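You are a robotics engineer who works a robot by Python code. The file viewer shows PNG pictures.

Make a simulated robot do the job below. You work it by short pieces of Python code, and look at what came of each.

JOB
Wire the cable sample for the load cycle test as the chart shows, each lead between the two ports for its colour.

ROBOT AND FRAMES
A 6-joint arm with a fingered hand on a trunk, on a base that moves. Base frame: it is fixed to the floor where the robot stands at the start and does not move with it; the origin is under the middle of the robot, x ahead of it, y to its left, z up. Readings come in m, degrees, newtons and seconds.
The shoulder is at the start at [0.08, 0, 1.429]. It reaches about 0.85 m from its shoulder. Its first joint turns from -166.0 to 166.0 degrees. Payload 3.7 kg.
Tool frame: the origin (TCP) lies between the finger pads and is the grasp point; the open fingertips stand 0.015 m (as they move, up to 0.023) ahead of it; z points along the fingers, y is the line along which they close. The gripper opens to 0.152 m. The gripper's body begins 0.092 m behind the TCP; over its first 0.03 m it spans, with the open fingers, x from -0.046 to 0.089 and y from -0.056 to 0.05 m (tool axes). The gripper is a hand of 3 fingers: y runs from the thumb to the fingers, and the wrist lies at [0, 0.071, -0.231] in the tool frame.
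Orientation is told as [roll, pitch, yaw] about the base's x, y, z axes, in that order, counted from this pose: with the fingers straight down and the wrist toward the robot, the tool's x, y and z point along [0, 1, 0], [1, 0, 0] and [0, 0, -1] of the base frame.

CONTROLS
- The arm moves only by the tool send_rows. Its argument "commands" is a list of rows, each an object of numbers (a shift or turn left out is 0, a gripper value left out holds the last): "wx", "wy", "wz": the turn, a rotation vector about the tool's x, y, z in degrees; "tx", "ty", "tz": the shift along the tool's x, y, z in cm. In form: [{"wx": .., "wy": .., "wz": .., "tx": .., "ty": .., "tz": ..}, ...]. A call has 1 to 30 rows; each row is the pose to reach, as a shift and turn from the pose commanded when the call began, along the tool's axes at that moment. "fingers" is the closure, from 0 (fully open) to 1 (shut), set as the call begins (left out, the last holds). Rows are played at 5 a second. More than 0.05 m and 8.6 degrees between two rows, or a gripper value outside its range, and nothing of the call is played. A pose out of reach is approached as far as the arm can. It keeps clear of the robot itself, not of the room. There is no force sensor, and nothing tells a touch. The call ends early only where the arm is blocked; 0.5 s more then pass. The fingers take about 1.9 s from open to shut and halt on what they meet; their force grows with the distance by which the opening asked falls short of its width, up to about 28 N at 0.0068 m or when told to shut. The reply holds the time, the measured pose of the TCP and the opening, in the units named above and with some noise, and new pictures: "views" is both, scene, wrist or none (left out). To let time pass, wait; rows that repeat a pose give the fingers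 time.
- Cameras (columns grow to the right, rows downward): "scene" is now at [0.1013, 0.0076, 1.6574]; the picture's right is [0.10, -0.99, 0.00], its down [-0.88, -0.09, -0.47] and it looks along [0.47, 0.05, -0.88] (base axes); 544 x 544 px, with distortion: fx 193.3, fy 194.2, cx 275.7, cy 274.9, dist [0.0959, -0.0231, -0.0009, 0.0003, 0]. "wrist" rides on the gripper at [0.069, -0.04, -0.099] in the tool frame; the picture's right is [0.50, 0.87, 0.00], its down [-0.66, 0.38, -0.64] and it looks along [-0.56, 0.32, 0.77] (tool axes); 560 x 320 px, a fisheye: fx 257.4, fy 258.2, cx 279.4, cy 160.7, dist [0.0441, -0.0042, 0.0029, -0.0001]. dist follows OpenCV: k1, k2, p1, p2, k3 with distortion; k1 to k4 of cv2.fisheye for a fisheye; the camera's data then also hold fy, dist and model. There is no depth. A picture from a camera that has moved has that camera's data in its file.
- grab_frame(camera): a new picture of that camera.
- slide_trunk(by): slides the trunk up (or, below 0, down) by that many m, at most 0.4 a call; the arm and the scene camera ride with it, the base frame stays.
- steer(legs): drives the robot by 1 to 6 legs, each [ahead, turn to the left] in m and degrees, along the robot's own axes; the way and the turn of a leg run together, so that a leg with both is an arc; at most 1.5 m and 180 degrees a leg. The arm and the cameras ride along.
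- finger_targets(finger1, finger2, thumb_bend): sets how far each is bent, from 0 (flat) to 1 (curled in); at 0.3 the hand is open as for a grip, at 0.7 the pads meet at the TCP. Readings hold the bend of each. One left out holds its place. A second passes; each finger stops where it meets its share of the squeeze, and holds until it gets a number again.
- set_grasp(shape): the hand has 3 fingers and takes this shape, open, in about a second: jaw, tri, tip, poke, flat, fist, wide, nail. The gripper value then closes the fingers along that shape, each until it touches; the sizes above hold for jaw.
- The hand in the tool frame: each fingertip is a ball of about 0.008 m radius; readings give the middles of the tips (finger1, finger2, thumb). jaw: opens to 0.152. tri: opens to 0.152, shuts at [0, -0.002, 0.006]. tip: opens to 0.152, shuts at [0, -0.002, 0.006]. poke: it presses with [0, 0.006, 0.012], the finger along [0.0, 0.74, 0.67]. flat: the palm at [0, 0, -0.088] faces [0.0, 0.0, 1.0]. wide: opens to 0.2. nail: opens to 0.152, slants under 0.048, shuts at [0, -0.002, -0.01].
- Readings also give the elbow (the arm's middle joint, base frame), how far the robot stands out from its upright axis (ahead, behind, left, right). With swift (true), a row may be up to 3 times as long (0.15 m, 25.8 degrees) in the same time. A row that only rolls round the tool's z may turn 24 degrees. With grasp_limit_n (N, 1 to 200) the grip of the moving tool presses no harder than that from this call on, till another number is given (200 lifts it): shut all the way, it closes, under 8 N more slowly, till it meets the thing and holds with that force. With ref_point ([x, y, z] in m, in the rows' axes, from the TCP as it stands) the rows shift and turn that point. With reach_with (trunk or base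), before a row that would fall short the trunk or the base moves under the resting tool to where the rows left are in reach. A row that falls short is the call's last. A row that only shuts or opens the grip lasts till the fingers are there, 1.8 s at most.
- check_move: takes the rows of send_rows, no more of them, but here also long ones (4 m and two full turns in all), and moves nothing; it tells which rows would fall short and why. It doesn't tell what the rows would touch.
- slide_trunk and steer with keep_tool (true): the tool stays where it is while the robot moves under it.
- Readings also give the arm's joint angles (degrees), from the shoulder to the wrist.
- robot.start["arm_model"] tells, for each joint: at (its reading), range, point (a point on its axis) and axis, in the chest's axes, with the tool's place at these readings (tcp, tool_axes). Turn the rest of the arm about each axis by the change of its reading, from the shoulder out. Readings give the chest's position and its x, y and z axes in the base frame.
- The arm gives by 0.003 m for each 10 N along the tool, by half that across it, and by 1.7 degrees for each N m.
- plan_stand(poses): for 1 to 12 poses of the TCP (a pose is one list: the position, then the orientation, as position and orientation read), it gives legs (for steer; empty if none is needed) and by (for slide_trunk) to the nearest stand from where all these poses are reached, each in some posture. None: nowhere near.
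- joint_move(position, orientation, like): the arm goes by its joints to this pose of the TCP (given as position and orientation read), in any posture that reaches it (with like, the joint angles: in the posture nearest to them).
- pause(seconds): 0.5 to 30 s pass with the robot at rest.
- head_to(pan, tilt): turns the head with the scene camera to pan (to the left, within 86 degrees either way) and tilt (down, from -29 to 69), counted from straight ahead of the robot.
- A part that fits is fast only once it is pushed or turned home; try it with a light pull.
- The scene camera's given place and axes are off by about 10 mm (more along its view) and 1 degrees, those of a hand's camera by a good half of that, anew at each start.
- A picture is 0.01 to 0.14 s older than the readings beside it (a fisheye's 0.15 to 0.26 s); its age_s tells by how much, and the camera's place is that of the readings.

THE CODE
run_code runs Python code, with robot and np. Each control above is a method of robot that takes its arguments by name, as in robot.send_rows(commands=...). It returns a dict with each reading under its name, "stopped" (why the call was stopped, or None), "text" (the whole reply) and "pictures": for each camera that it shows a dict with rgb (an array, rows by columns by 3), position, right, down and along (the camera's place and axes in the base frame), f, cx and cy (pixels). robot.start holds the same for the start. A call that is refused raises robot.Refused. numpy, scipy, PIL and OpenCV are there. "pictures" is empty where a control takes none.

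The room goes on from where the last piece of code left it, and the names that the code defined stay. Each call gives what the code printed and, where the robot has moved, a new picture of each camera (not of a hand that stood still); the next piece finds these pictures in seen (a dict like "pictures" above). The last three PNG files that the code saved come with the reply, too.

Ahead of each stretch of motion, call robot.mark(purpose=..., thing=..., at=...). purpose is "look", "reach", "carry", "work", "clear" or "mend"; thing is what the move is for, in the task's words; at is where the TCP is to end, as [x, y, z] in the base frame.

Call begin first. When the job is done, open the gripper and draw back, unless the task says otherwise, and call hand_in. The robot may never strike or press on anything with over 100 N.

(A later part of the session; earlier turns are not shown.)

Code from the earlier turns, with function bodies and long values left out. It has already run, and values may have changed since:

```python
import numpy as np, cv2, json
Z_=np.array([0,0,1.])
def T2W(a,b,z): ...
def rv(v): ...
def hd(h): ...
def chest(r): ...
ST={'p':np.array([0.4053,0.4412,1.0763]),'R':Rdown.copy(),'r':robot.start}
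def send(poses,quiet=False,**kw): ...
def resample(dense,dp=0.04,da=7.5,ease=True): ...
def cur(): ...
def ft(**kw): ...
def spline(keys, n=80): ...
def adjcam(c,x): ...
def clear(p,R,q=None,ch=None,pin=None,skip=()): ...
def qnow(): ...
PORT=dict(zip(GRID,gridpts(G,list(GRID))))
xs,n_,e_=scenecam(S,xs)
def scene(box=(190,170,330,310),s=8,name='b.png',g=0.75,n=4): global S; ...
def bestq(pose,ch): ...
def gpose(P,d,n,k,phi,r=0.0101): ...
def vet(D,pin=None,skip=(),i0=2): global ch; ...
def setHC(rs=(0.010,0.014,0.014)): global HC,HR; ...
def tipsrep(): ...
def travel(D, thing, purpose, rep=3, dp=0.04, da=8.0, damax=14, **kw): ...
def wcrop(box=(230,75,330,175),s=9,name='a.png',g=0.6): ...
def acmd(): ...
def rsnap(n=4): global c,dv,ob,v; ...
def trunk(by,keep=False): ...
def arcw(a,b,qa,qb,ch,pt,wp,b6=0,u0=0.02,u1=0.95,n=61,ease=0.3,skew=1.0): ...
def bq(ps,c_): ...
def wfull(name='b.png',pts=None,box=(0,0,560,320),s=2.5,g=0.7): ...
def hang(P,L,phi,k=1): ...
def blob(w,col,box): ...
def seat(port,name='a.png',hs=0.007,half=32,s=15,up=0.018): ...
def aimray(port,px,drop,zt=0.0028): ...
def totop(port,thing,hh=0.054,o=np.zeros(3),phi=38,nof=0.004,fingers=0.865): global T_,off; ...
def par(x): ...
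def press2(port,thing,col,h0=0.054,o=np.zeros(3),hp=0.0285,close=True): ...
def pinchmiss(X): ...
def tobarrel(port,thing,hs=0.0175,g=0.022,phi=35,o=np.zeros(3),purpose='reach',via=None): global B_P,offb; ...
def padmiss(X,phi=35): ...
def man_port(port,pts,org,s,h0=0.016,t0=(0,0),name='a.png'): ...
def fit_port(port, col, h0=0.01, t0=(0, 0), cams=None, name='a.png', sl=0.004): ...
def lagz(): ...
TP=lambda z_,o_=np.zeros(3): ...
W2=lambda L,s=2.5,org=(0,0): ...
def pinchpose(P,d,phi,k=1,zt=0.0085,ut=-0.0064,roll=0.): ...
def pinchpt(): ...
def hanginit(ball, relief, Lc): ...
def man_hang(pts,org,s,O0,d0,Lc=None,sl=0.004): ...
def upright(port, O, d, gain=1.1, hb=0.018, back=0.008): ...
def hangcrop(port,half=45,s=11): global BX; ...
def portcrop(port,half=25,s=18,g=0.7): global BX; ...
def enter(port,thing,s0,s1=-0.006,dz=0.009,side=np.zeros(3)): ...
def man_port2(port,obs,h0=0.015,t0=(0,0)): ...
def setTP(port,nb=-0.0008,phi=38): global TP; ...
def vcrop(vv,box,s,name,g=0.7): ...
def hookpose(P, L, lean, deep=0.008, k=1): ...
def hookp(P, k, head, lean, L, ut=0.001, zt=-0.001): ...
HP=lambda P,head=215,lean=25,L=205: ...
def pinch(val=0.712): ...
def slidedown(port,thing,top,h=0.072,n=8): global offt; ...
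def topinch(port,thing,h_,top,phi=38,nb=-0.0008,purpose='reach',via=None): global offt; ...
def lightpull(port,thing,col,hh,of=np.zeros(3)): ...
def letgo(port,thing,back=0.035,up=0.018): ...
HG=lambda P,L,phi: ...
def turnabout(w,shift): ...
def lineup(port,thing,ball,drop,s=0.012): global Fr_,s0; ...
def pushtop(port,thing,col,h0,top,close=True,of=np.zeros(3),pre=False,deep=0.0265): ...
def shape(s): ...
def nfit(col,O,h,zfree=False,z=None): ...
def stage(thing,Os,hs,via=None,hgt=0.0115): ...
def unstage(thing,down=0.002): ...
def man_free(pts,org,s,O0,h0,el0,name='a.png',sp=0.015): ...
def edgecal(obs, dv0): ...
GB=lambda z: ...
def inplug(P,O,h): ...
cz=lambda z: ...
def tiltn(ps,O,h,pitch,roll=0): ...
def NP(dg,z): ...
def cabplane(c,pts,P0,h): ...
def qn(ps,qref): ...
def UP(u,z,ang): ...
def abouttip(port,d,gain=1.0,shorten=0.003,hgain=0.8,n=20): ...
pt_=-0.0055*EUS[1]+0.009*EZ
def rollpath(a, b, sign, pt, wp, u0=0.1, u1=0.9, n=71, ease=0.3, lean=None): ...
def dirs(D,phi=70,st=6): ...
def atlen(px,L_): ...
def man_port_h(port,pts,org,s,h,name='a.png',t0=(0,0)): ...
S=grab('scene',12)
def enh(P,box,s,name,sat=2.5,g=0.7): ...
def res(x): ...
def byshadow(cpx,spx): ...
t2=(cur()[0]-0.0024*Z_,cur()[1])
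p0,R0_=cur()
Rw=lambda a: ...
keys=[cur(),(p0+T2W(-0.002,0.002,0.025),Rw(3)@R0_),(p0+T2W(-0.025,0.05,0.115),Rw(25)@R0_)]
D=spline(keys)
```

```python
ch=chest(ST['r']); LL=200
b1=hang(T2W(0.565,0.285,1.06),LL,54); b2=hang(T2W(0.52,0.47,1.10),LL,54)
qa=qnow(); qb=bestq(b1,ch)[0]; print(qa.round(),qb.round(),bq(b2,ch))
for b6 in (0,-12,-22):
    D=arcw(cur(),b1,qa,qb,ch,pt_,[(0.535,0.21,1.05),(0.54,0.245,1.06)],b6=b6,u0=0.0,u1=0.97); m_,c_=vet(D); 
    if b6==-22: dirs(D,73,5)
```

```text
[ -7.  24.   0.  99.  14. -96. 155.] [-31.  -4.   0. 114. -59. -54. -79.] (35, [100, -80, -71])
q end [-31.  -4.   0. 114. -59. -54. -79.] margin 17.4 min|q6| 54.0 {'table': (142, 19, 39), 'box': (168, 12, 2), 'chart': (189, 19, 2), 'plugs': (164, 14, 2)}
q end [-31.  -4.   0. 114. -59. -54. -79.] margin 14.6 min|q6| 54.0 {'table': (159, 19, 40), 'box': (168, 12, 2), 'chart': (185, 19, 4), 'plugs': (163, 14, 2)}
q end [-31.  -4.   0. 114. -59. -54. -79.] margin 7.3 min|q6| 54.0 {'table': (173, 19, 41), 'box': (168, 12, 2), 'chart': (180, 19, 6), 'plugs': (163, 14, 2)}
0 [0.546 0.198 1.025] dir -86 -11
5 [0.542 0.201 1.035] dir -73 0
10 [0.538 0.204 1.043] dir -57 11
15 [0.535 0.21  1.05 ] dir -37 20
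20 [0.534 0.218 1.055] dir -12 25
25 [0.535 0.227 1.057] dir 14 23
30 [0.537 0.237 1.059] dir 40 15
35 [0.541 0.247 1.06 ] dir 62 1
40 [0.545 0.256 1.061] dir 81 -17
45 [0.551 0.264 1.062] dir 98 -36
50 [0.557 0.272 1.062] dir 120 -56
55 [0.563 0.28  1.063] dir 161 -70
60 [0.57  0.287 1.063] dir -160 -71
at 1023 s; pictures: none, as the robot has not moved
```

```python
if travel(D,'blue lead to A4','carry',rep=2,da=8.0): tipsrep(); rsnap(3); wfull('b.png'); scene(box=(235,225,325,295),s=12,name='a.png',n=5); Sc=adjcam(S,xs)
```

```text
t 1031.7 stopped None tcp [0.5558 0.2835 1.0654] err mm [-3.9  0.4  1.3] rot [ 0.4 -0.2  0.2] q [-31.1, -4.8, 0.0, 114.6, -59.2, -53.7, -78.8] w 0.0115 bend [0.64, 0.69, 0.7] chz 1.4584
tips [[18.1, 9.6, 5.3], [-8.2, 5.1, 5.8], [0.4, -8.7, 6.9]] gap 16.3
rings {'B2': 21, 'B3': 23, 'B4': 27, 'A3': 15, 'A4': 36} dv [-0.6 -1.3 -1.3] [0.06 0.07 0.08] med 0.14 actual-cmd [-4.6 -1.1  1.9]
at 1032 s; pictures: scene, wrist, b.png, a.png
```

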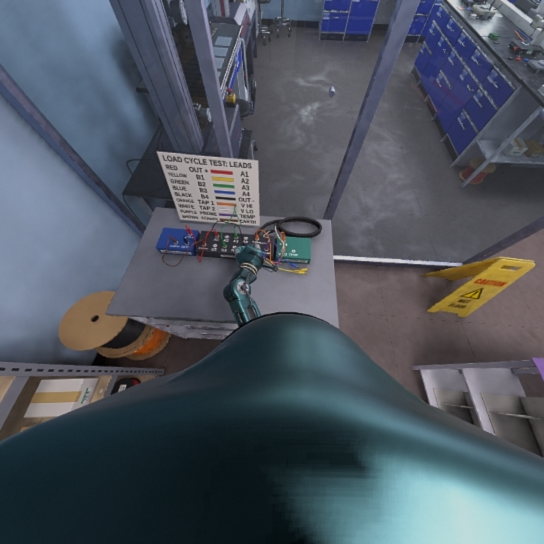

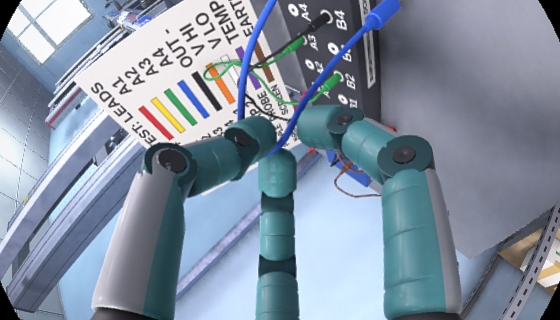

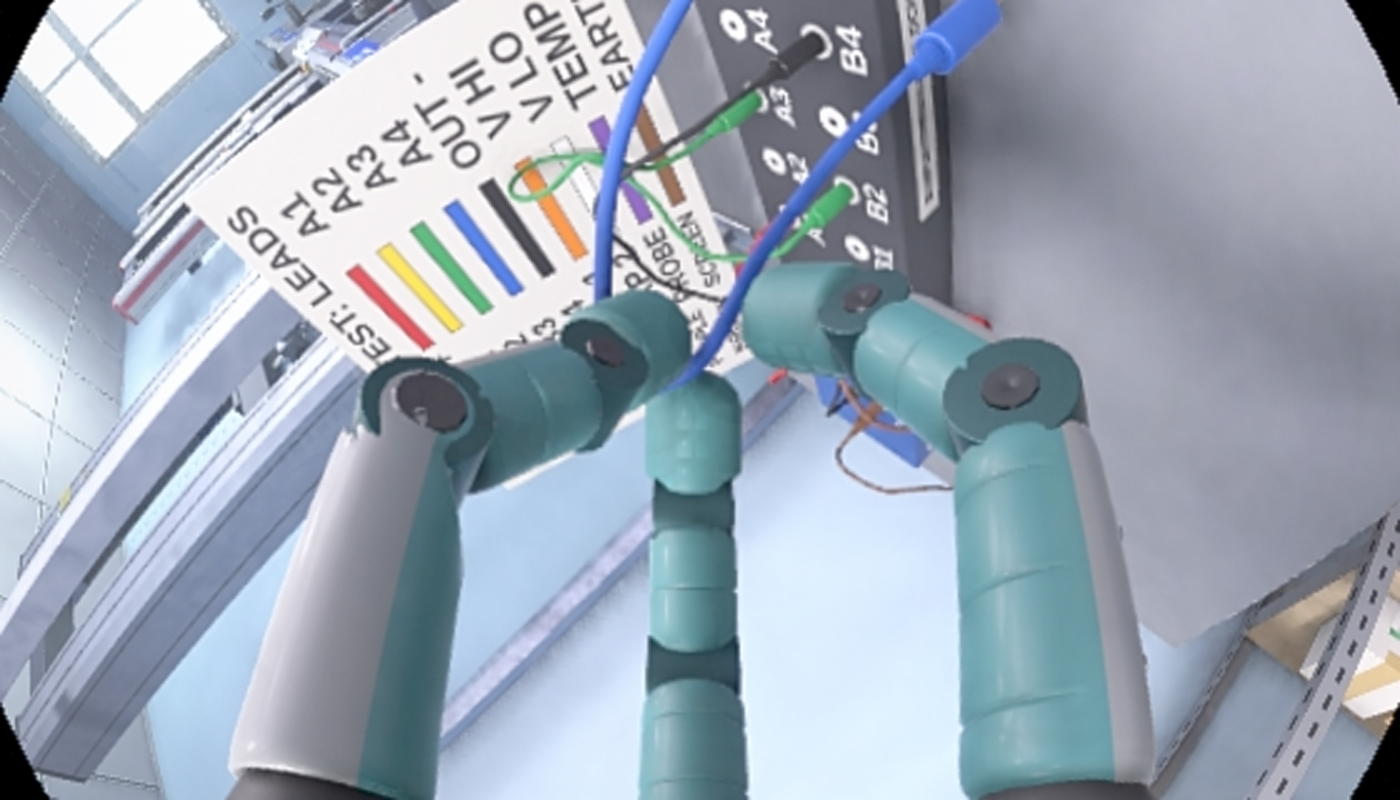

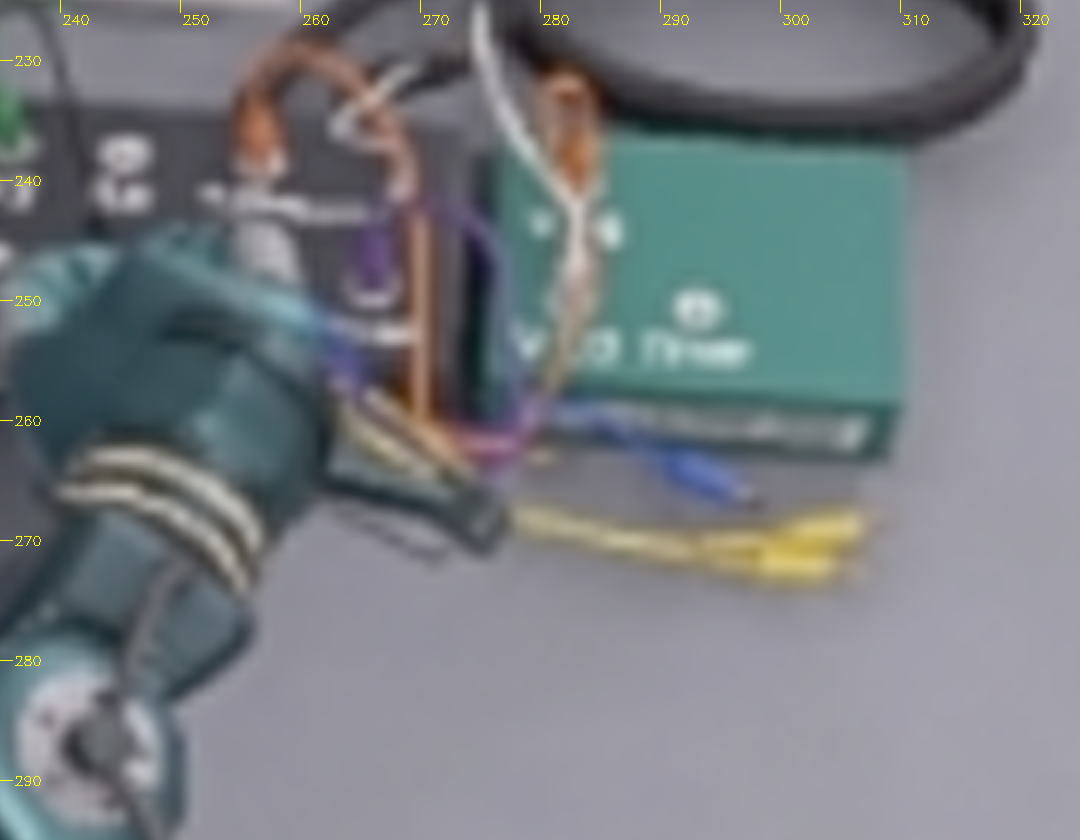

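```python
wcrop((225,100,325,200),10,'a.png')
for L_,phi in ((215,70),(225,70),(235,70),(225,60),(235,60),(215,80),(225,80)):
    k1=hang(T2W(0.595,0.33,1.05),L_,phi); k2=hang(T2W(0.61,0.50,1.07),L_,phi); print(L_,phi,end=' '); vet(spline([cur(),k1,k2],40))
```

```text
215 70 q end [-47.  16.   0.  77. -90. -45. -37.] margin 33.2 min|q6| 22.0 {'table': (186, 4, 14), 'box': (152, 2, 20), 'chart': (191, 14, 34), 'plugs': (143, 0, 20)}
225 70 q end [-41.  13.   0.  81. -88. -29. -40.] margin 33.2 min|q6| 4.0 {'table': (186, 4, 15), 'box': (151, 2, 21), 'chart': (186, 14, 36), 'plugs': (142, 2, 23)}
235 70 q end [-34.  13.   0.  81. -82. -13. -44.] margin -38.5 min|q6| 2.0 {'table': (186, 4, 15), 'box': (150, 2, 20), 'chart': (182, 14, 35), 'plugs': (140, 2, 23)}
225 60 q end [-41.  16.   0.  86. -60. -34. -72.] margin 33.2 min|q6| 19.0 {'table': (194, 2, 15), 'box': (157, 2, 20), 'chart': (183, 14, 37), 'plugs': (145, 0, 21)}
235 60 q end [-35.  15.   0.  87. -37. -22. -95.] margin 6.8 min|q6| 18.0 {'table': (194, 2, 16), 'box': (155, 2, 21), 'chart': (180, 14, 33), 'plugs': (144, 0, 22)}
215 80 q end [ -47.   16.    0.   67. -110.  -49.  -11.] margin 33.2 min|q6| 25.0 {'table': (176, 4, 16), 'box': (147, 2, 20), 'chart': (192, 12, 39), 'plugs': (139, 2, 22)}
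225 80 q end [ -41.   14.    0.   71. -118.  -33.   -3.] margin -3.3 min|q6| 11.0 {'table': (176, 4, 16), 'box': (146, 2, 21), 'chart': (189, 14, 35), 'plugs': (137, 2, 23)}
at 1032 s; pictures: a.png
```

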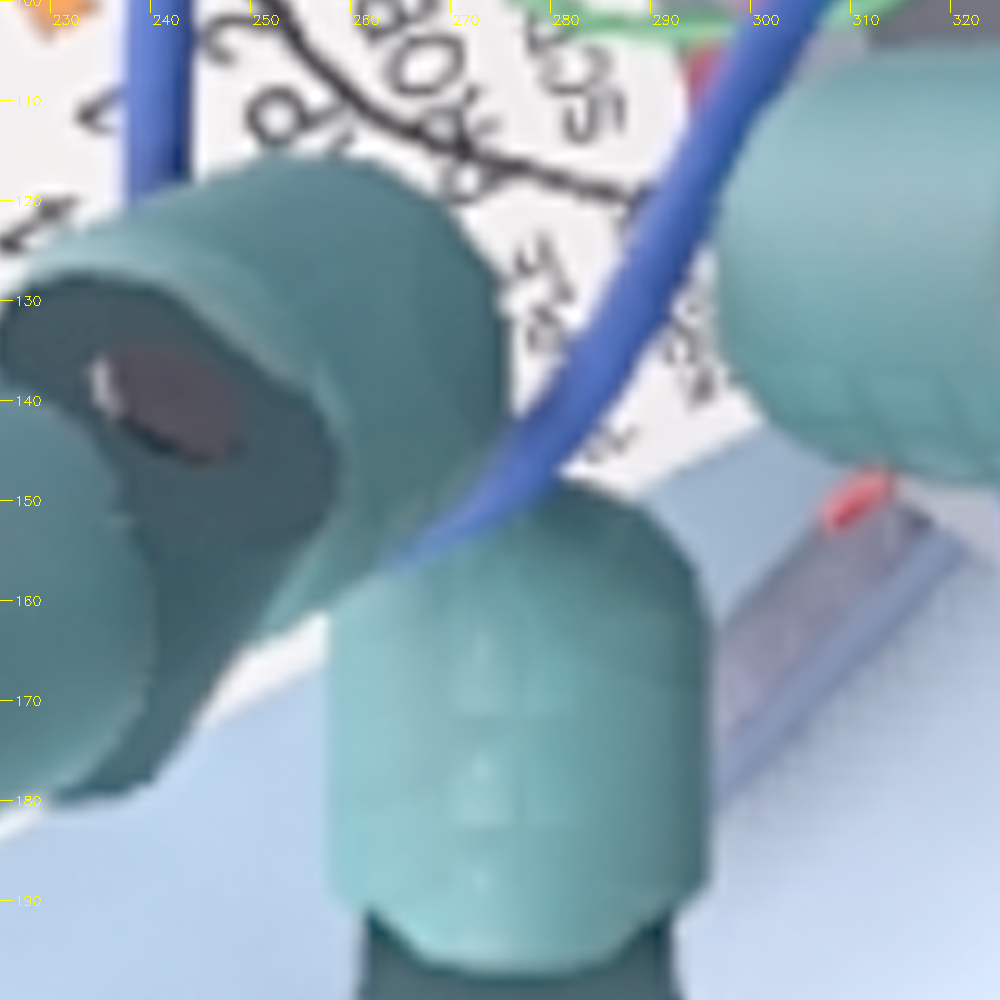

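```python
k1=hang(T2W(0.59,0.32,1.05),214,68); k2=hang(T2W(0.605,0.43,1.055),216,70); D=spline([cur(),k1,k2],60); vet(D)
robot.mark(purpose='carry',thing='blue lead, drawn out of the tangle',at=k2[0].tolist())
send(resample(D,dp=0.012,da=4)+[k2]*2); tipsrep(); rsnap(3); wfull('b.png'); scene(box=(225,225,315,295),s=12,name='a.png',n=5); Sc=adjcam(S,xs)
```

```text
q end [-38.   7.   0.  86. -90. -36. -38.] margin 33.2 min|q6| 23.0 {'table': (187, 4, 28), 'box': (153, 2, 40), 'chart': (196, 14, 55), 'plugs': (144, 0, 57)}
t 1035.8 stopped None tcp [0.5945 0.4256 1.0592] err mm [-5.2 -0.5  1.8] rot [0.3 0.1 0.1] q [-38.8, 5.9, 0.0, 87.7, -88.7, -35.9, -38.3] w 0.0115 bend [0.64, 0.69, 0.7] chz 1.4584
tips [[18.1, 9.6, 5.3], [-8.2, 5.1, 5.8], [0.2, -8.9, 6.2]] gap 16.3
rings {'SCREEN': 18, 'OUT-': 28} dv [-2.6 -3.5 -0.6] [-0.    0.06  0.1 ] med 0.17 actual-cmd [-7.6 -3.7  1.9]
at 1037 s; pictures: scene, wrist, b.png, a.png
```

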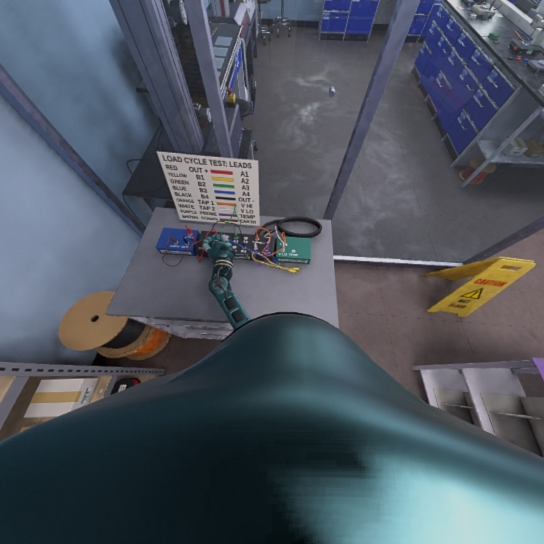

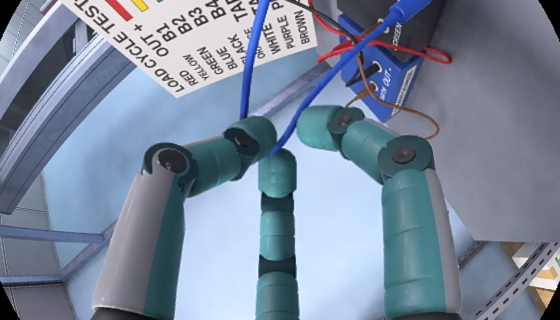

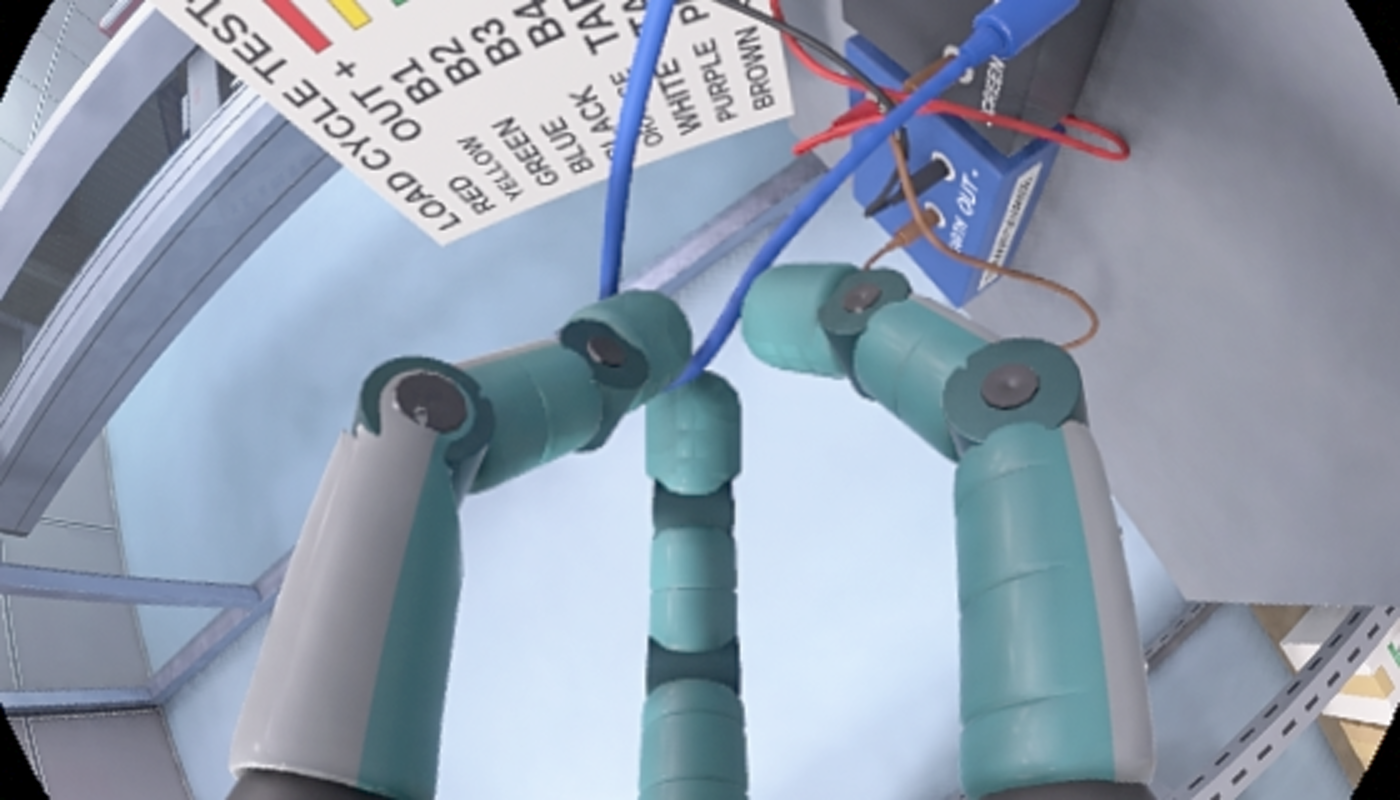

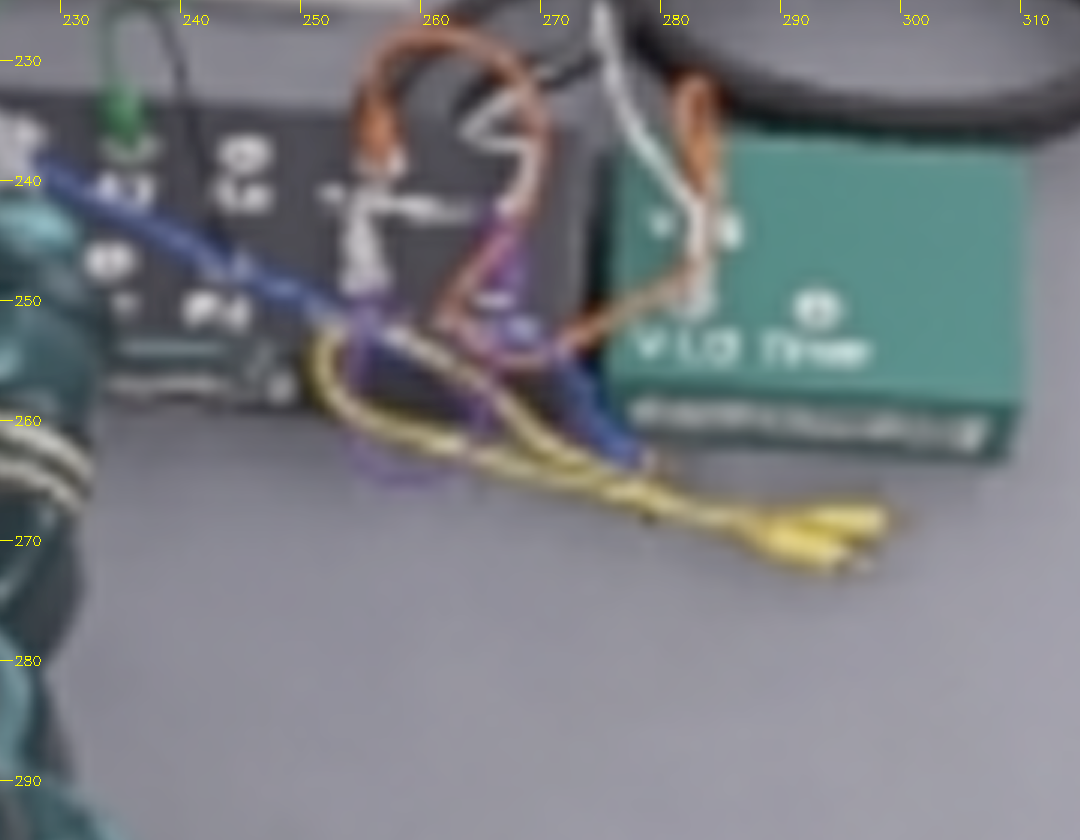

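```python
k3=hang(T2W(0.575,0.545,1.02),216,70); D=spline([cur(),k3],40); vet(D)
robot.mark(purpose='carry',thing='blue lead, drawn out of the tangle',at=k3[0].tolist())
send(resample(D,dp=0.010,da=4)+[k3]*2); tipsrep(); rsnap(3); wfull('b.png'); scene(box=(215,225,305,295),s=12,name='a.png',n=5); Sc=adjcam(S,xs)
```

```text
q end [ -54.   20.    0.   60. -101.  -53.  -21.] margin 57.9 min|q6| 36.0 {'table': (156, 4, 38), 'box': (140, 2, 38), 'chart': (197, 14, 2), 'plugs': (139, 0, 35)}
t 1039.8 stopped None tcp [0.5647 0.5425 1.0225] err mm [-5.   1.4  0.1] rot [0.2 0.1 0.2] q [-54.8, 19.0, 0.0, 61.2, -100.3, -53.0, -21.2] w 0.0115 bend [0.64, 0.69, 0.7] chz 1.4584
tips [[18.1, 9.6, 5.3], [-8.2, 5.1, 5.8], [0.9, -9.0, 7.1]] gap 16.8
rings {'OUT-': 14, 'EARTH': 10} dv [-1.2 -1.2 -2.4] [0.   0.04 0.  ] med 0.07 actual-cmd [-7.1 -0.8 -0.9]
at 1040 s; pictures: scene, wrist, b.png, a.png
```

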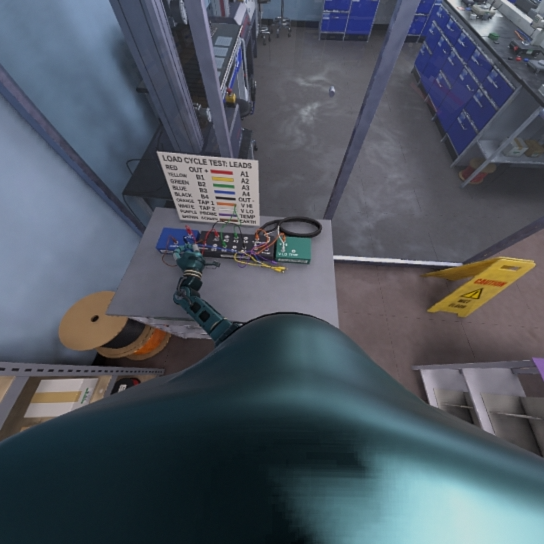

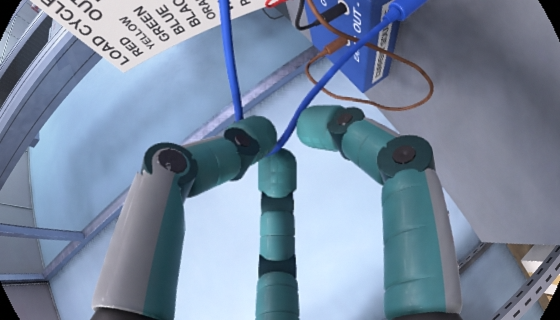

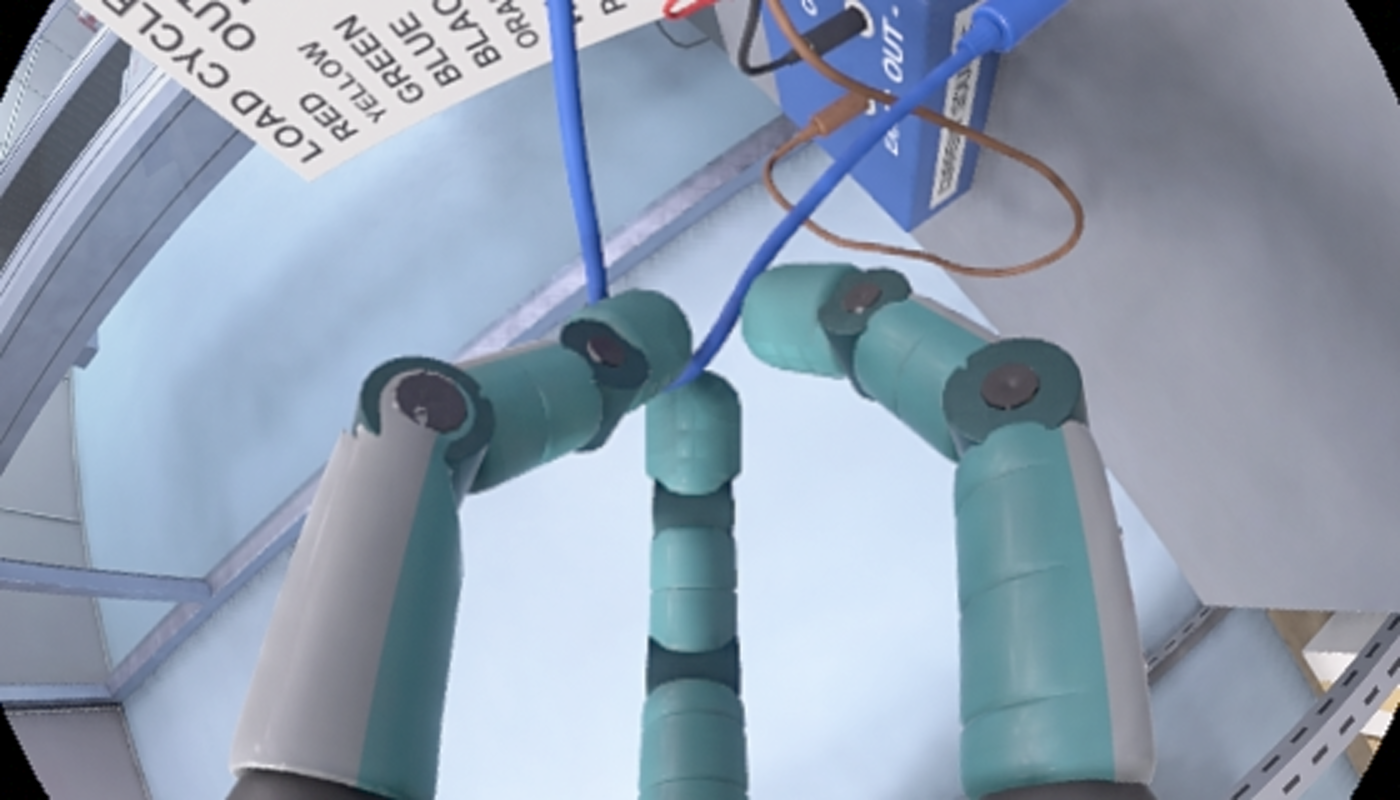

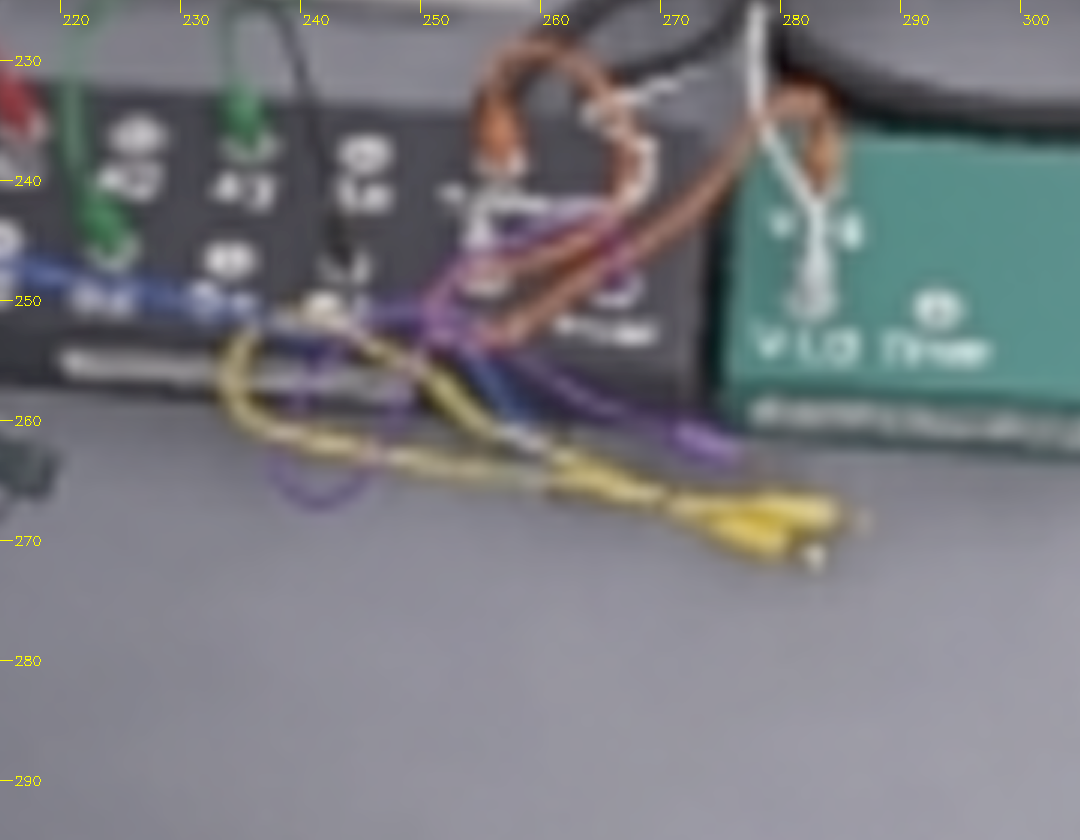

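```python
k4=hang(T2W(0.555,0.595,1.005),216,70); D=spline([cur(),k4],30); vet(D)
send(resample(D,dp=0.007,da=4)+[k4]*2); tipsrep(); rsnap(3); wfull('b.png'); scene(box=(205,225,295,295),s=12,name='a.png',n=5); Sc=adjcam(S,xs)
```

```text
q end [ -60.   29.    0.   40. -105.  -61.  -10.] margin 37.9 min|q6| 53.0 {'table': (141, 4, 28), 'box': (140, 0, 3), 'chart': (227, 14, 2), 'plugs': (140, 0, 2)}
t 1042.7 stopped None tcp [0.5456 0.5912 1.008 ] err mm [-4.1  0.1  0.6] rot [0.2 0.1 0.2] q [-60.8, 28.4, 0.0, 41.8, -104.3, -60.9, -11.1] w 0.0115 bend [0.64, 0.69, 0.7] chz 1.4584
tips [[18.1, 9.6, 5.3], [-8.2, 5.1, 5.8], [-0.4, -9.2, 6.5]] gap 16.3
rings {'EARTH': 15} dv [-1.4  0.2 -2.1] [0.01 0.05 0.02] med 0.1 actual-cmd [-6.3 -0.2 -1. ]
at 1043 s; pictures: scene, wrist, b.png, a.png
```

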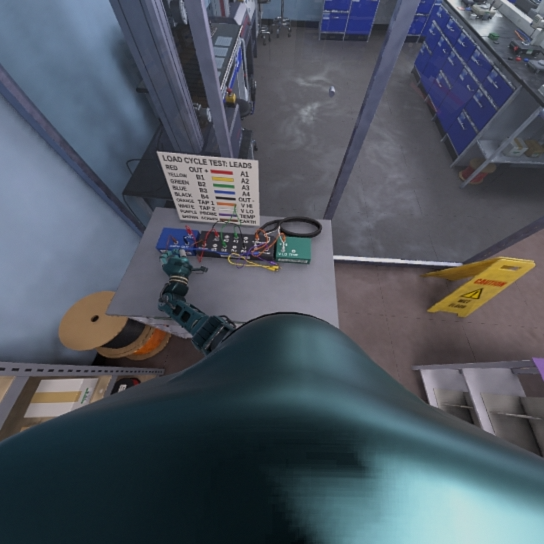

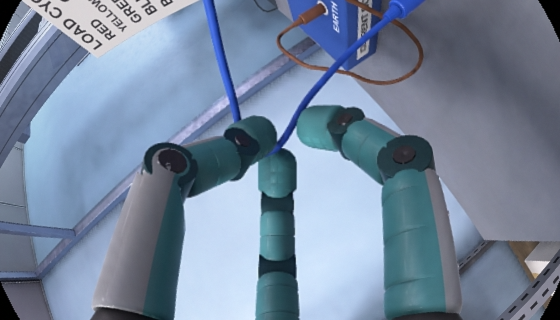

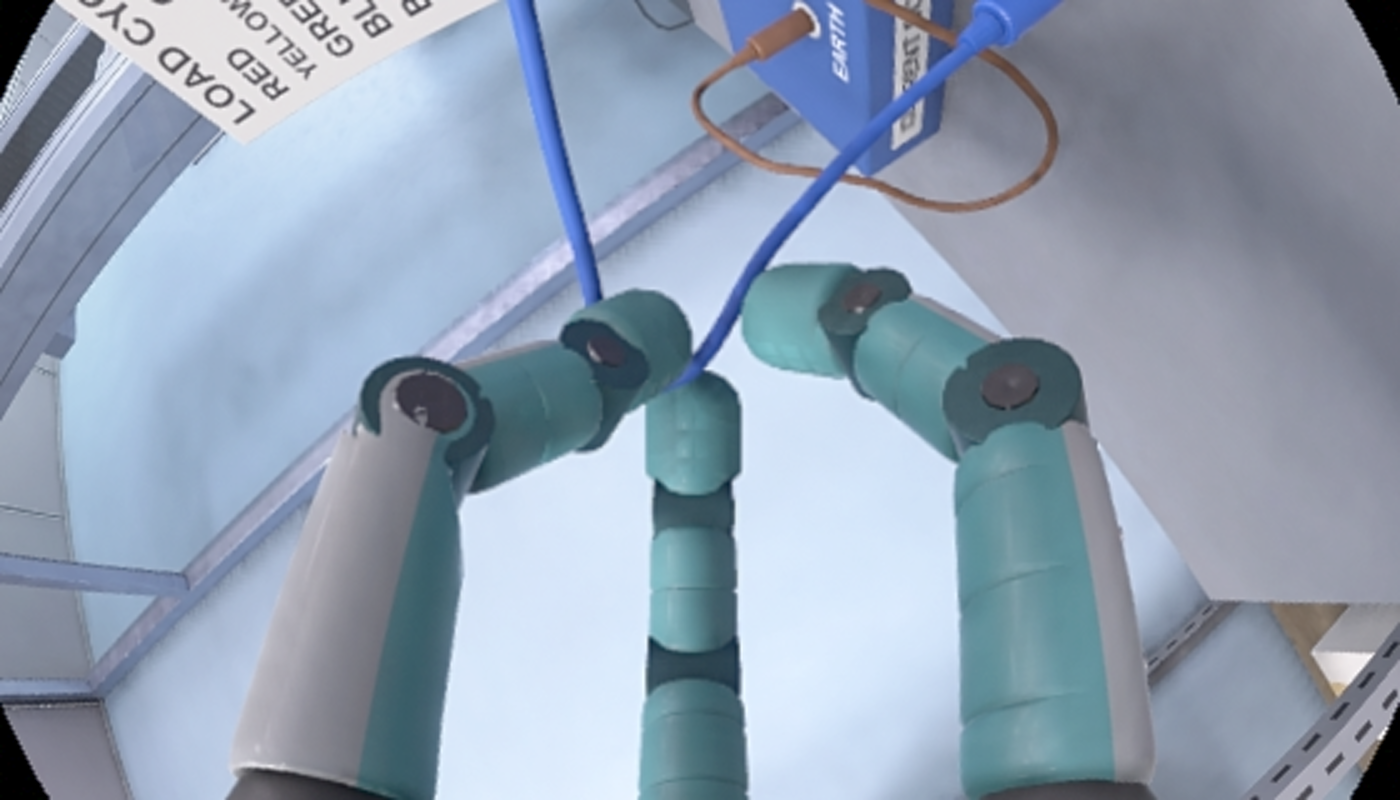

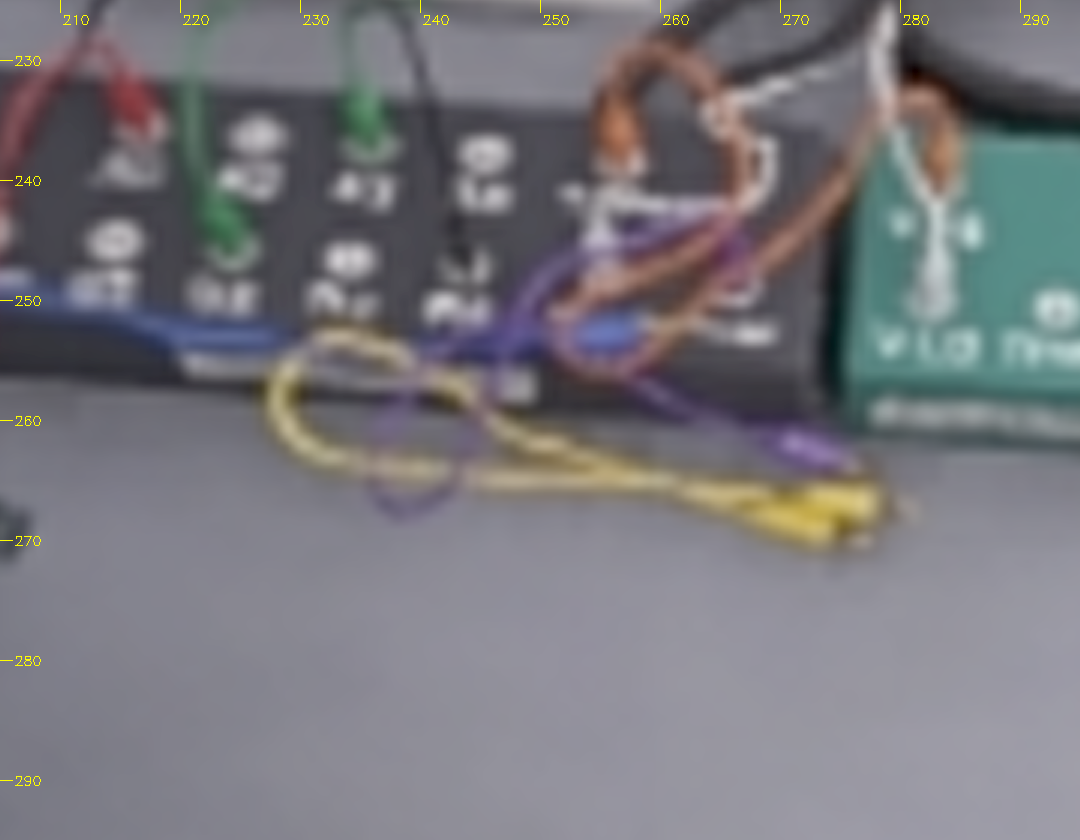

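```python
k5=hang(T2W(0.465,0.635,1.01),222,68); D=spline([cur(),k5],30); m_,c_=vet(D)
if m_>5: send(resample(D,dp=0.010,da=4)+[k5]*2); tipsrep(); rsnap(3); wfull('b.png'); scene(box=(195,225,285,295),s=12,name='a.png',n=5); Sc=adjcam(S,xs)
```

```text
q end [-71.  23.   0.  54. -97. -63. -22.] margin 37.8 min|q6| 61.0 {'table': (141, 4, 2), 'box': (145, 0, 2), 'chart': (252, 14, 2), 'plugs': (156, 0, 2)}
t 1045.9 stopped None tcp [0.4537 0.6307 1.0142] err mm [-6.5  0.1  1.6] rot [ 0.  -0.1  0.3] q [-71.6, 22.4, 0.0, 55.4, -97.2, -63.5, -22.5] w 0.0115 bend [0.64, 0.69, 0.7] chz 1.4584
tips [[18.1, 9.6, 5.3], [-8.2, 5.1, 5.8], [-0.4, -9.2, 6.5]] gap 16.3
no ports
at 1047 s; pictures: scene, wrist, b.png, a.png
```

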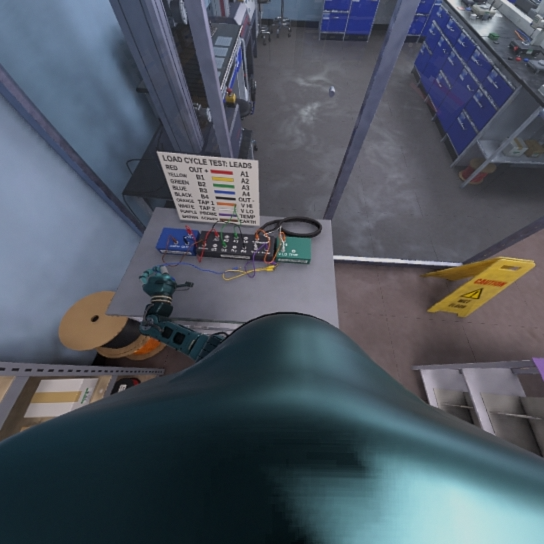

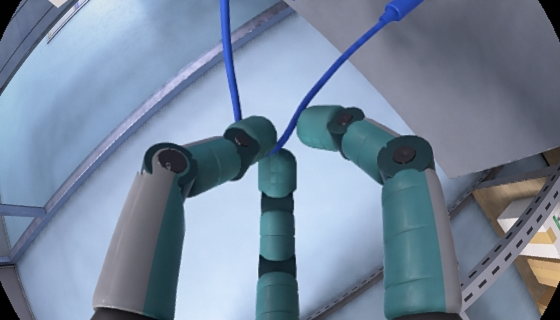

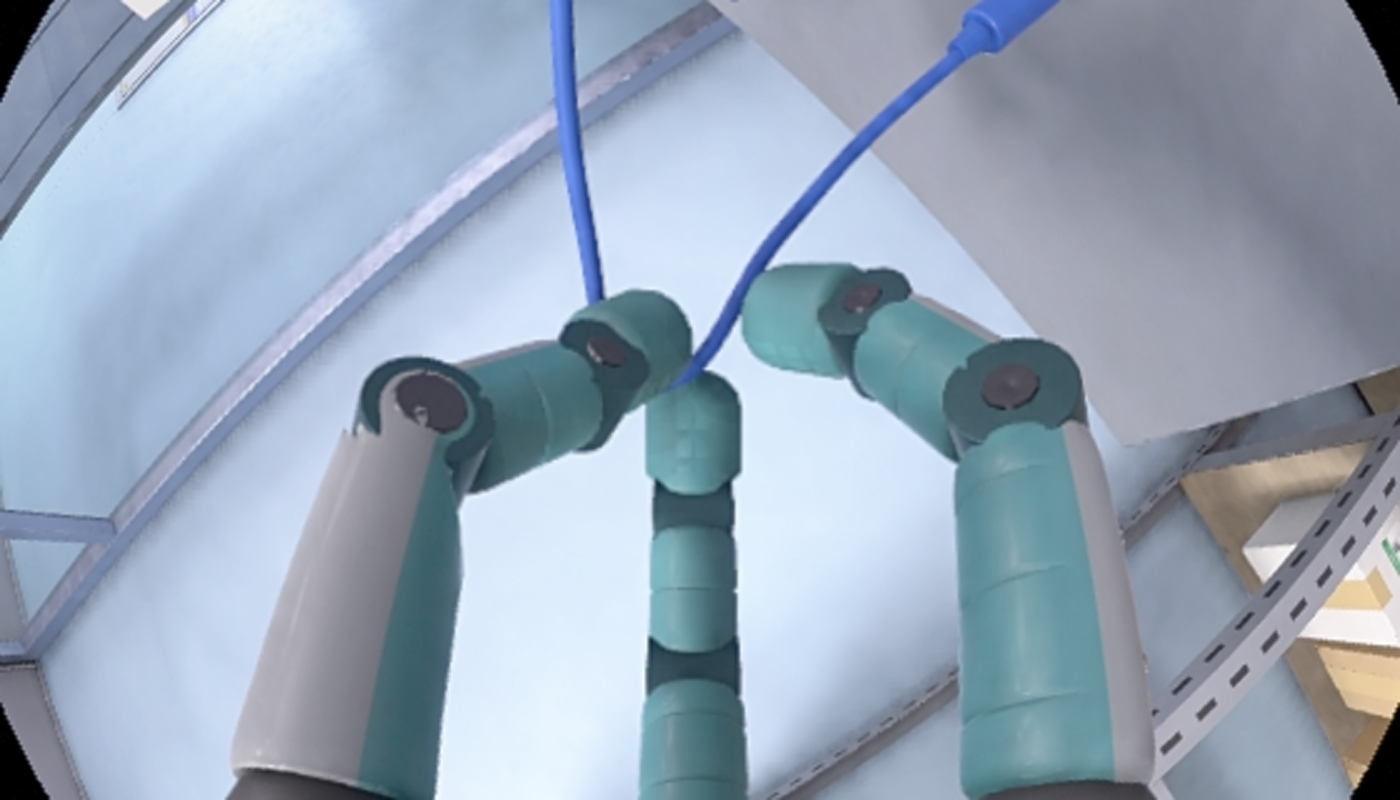

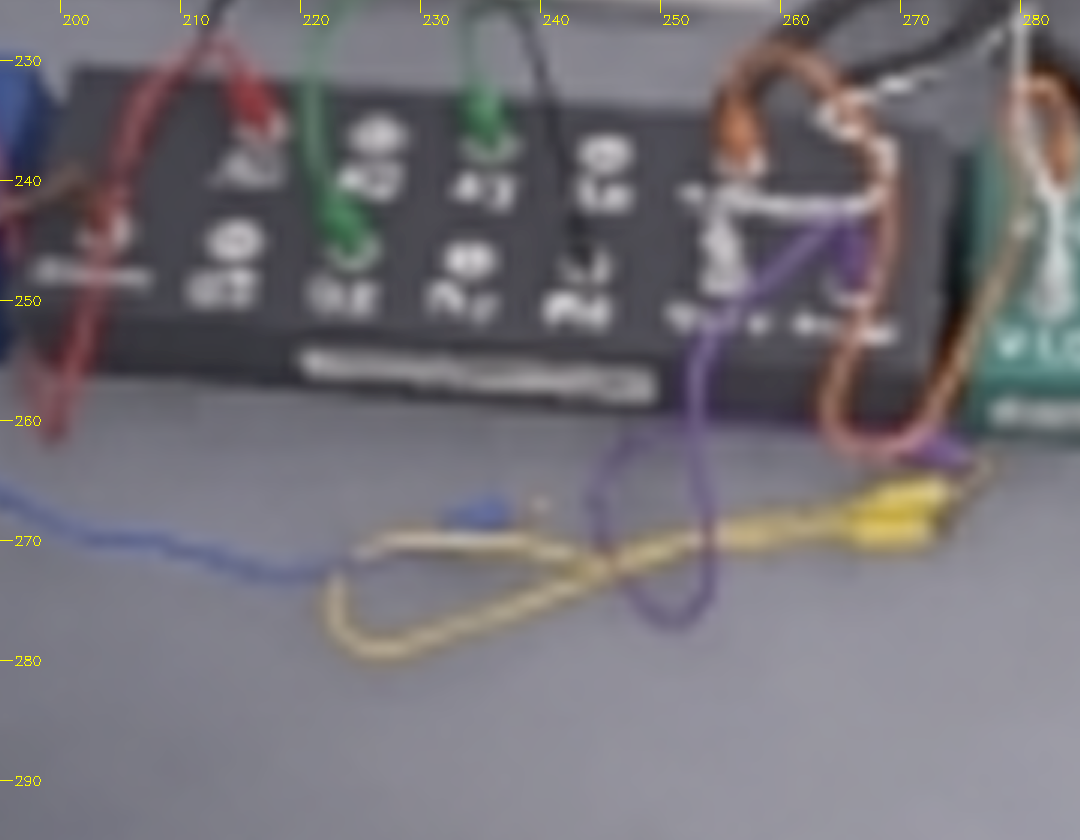

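```python
ch=chest(ST['r'])
for a_end,L_ in ((0.47,205),(0.50,205),(0.50,195)):
    keys=[cur(),hang(T2W(0.555,0.53,1.11),215,70),hang(T2W(0.565,0.45,1.225),208,70),hang(T2W(a_end,0.36,1.24),L_,68)]
    D=spline(keys,60); vet(D)
c2=(ch[0]-0.12*Z_,ch[1])
for L_ in (200,205,210,215):
    ps=gpose(PORT['A4']+0.034*Z_,-Z_,hd(L_),1,38,0.0105); setHC((0.018,0.018,0.018))
    print(L_,[bq(p_,c2) for p_ in (hang(PORT['A4']+0.18*Z_,L_,54),ps)],clear(*ps,skip=('A4',)))
```

```text
q end [-57.  -2.   0. 142. -71. -74. -90.] margin 4.8 min|q6| 55.0 {'table': (156, 4, 2), 'box': (201, 0, 7), 'chart': (234, 12, 30), 'plugs': (205, 0, 13)}
q end [-51.   1.   0. 139. -66. -70. -91.] margin 8.0 min|q6| 55.0 {'table': (155, 4, 2), 'box': (201, 0, 7), 'chart': (235, 12, 31), 'plugs': (205, 0, 14)}
q end [-57.   6.   0. 133. -80. -80. -86.] margin 14.0 min|q6| 55.0 {'table': (156, 4, 2), 'box': (201, 0, 7), 'chart': (235, 12, 30), 'plugs': (205, 0, 13)}
200 [(61, [84, -54, -91]), (55, [57, -49, -84])] {'table': (62, 0), 'box': (9, 0), 'chart': (46, 14), 'plugs': (3, 3)}
205 [(61, [86, -50, -98]), (57, [59, -44, -91])] {'table': (62, 0), 'box': (9, 0), 'chart': (43, 14), 'plugs': (9, 3)}
210 [(60, [87, -46, -105]), (59, [61, -40, -99])] {'table': (62, 0), 'box': (9, 0), 'chart': (41, 14), 'plugs': (6, 4)}
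215 [(59, [87, -43, -113]), (60, [62, -36, -108])] {'table': (62, 0), 'box': (9, 0), 'chart': (38, 14), 'plugs': (0, 4)}
at 1047 s; pictures: none, as the robot has not moved
```

```python
keys=[cur(),hang(T2W(0.555,0.53,1.11),215,70),hang(T2W(0.565,0.45,1.22),208,70),hang(T2W(0.495,0.36,1.232),199,68)]
D=spline(keys,80); m_,c_=vet(D)
if m_>5 and travel(D,'blue lead to A4','carry',rep=2,dp=0.02,da=5): tipsrep(); rsnap(3); wfull('b.png'); scene(box=(195,215,285,300),s=11,name='a.png',n=5); Sc=adjcam(S,xs)
```

```text
q end [-56.   2.   0. 135. -76. -76. -86.] margin 11.8 min|q6| 55.0 {'table': (154, 4, 2), 'box': (201, 0, 10), 'chart': (234, 12, 44), 'plugs': (206, 0, 16)}
t 1051.9 stopped None tcp [0.4835 0.3556 1.2346] err mm [-5.3 -2.3 -0. ] rot [ 0.2 -0.3  0.3] q [-56.6, 1.3, 0.0, 135.9, -76.0, -76.4, -85.0] w 0.0114 bend [0.64, 0.69, 0.7] chz 1.4584
tips [[18.1, 9.6, 5.3], [-8.2, 5.1, 5.8], [-0.4, -9.2, 6.5]] gap 16.3
no ports
at 1055 s; pictures: scene, wrist, b.png, a.png
```

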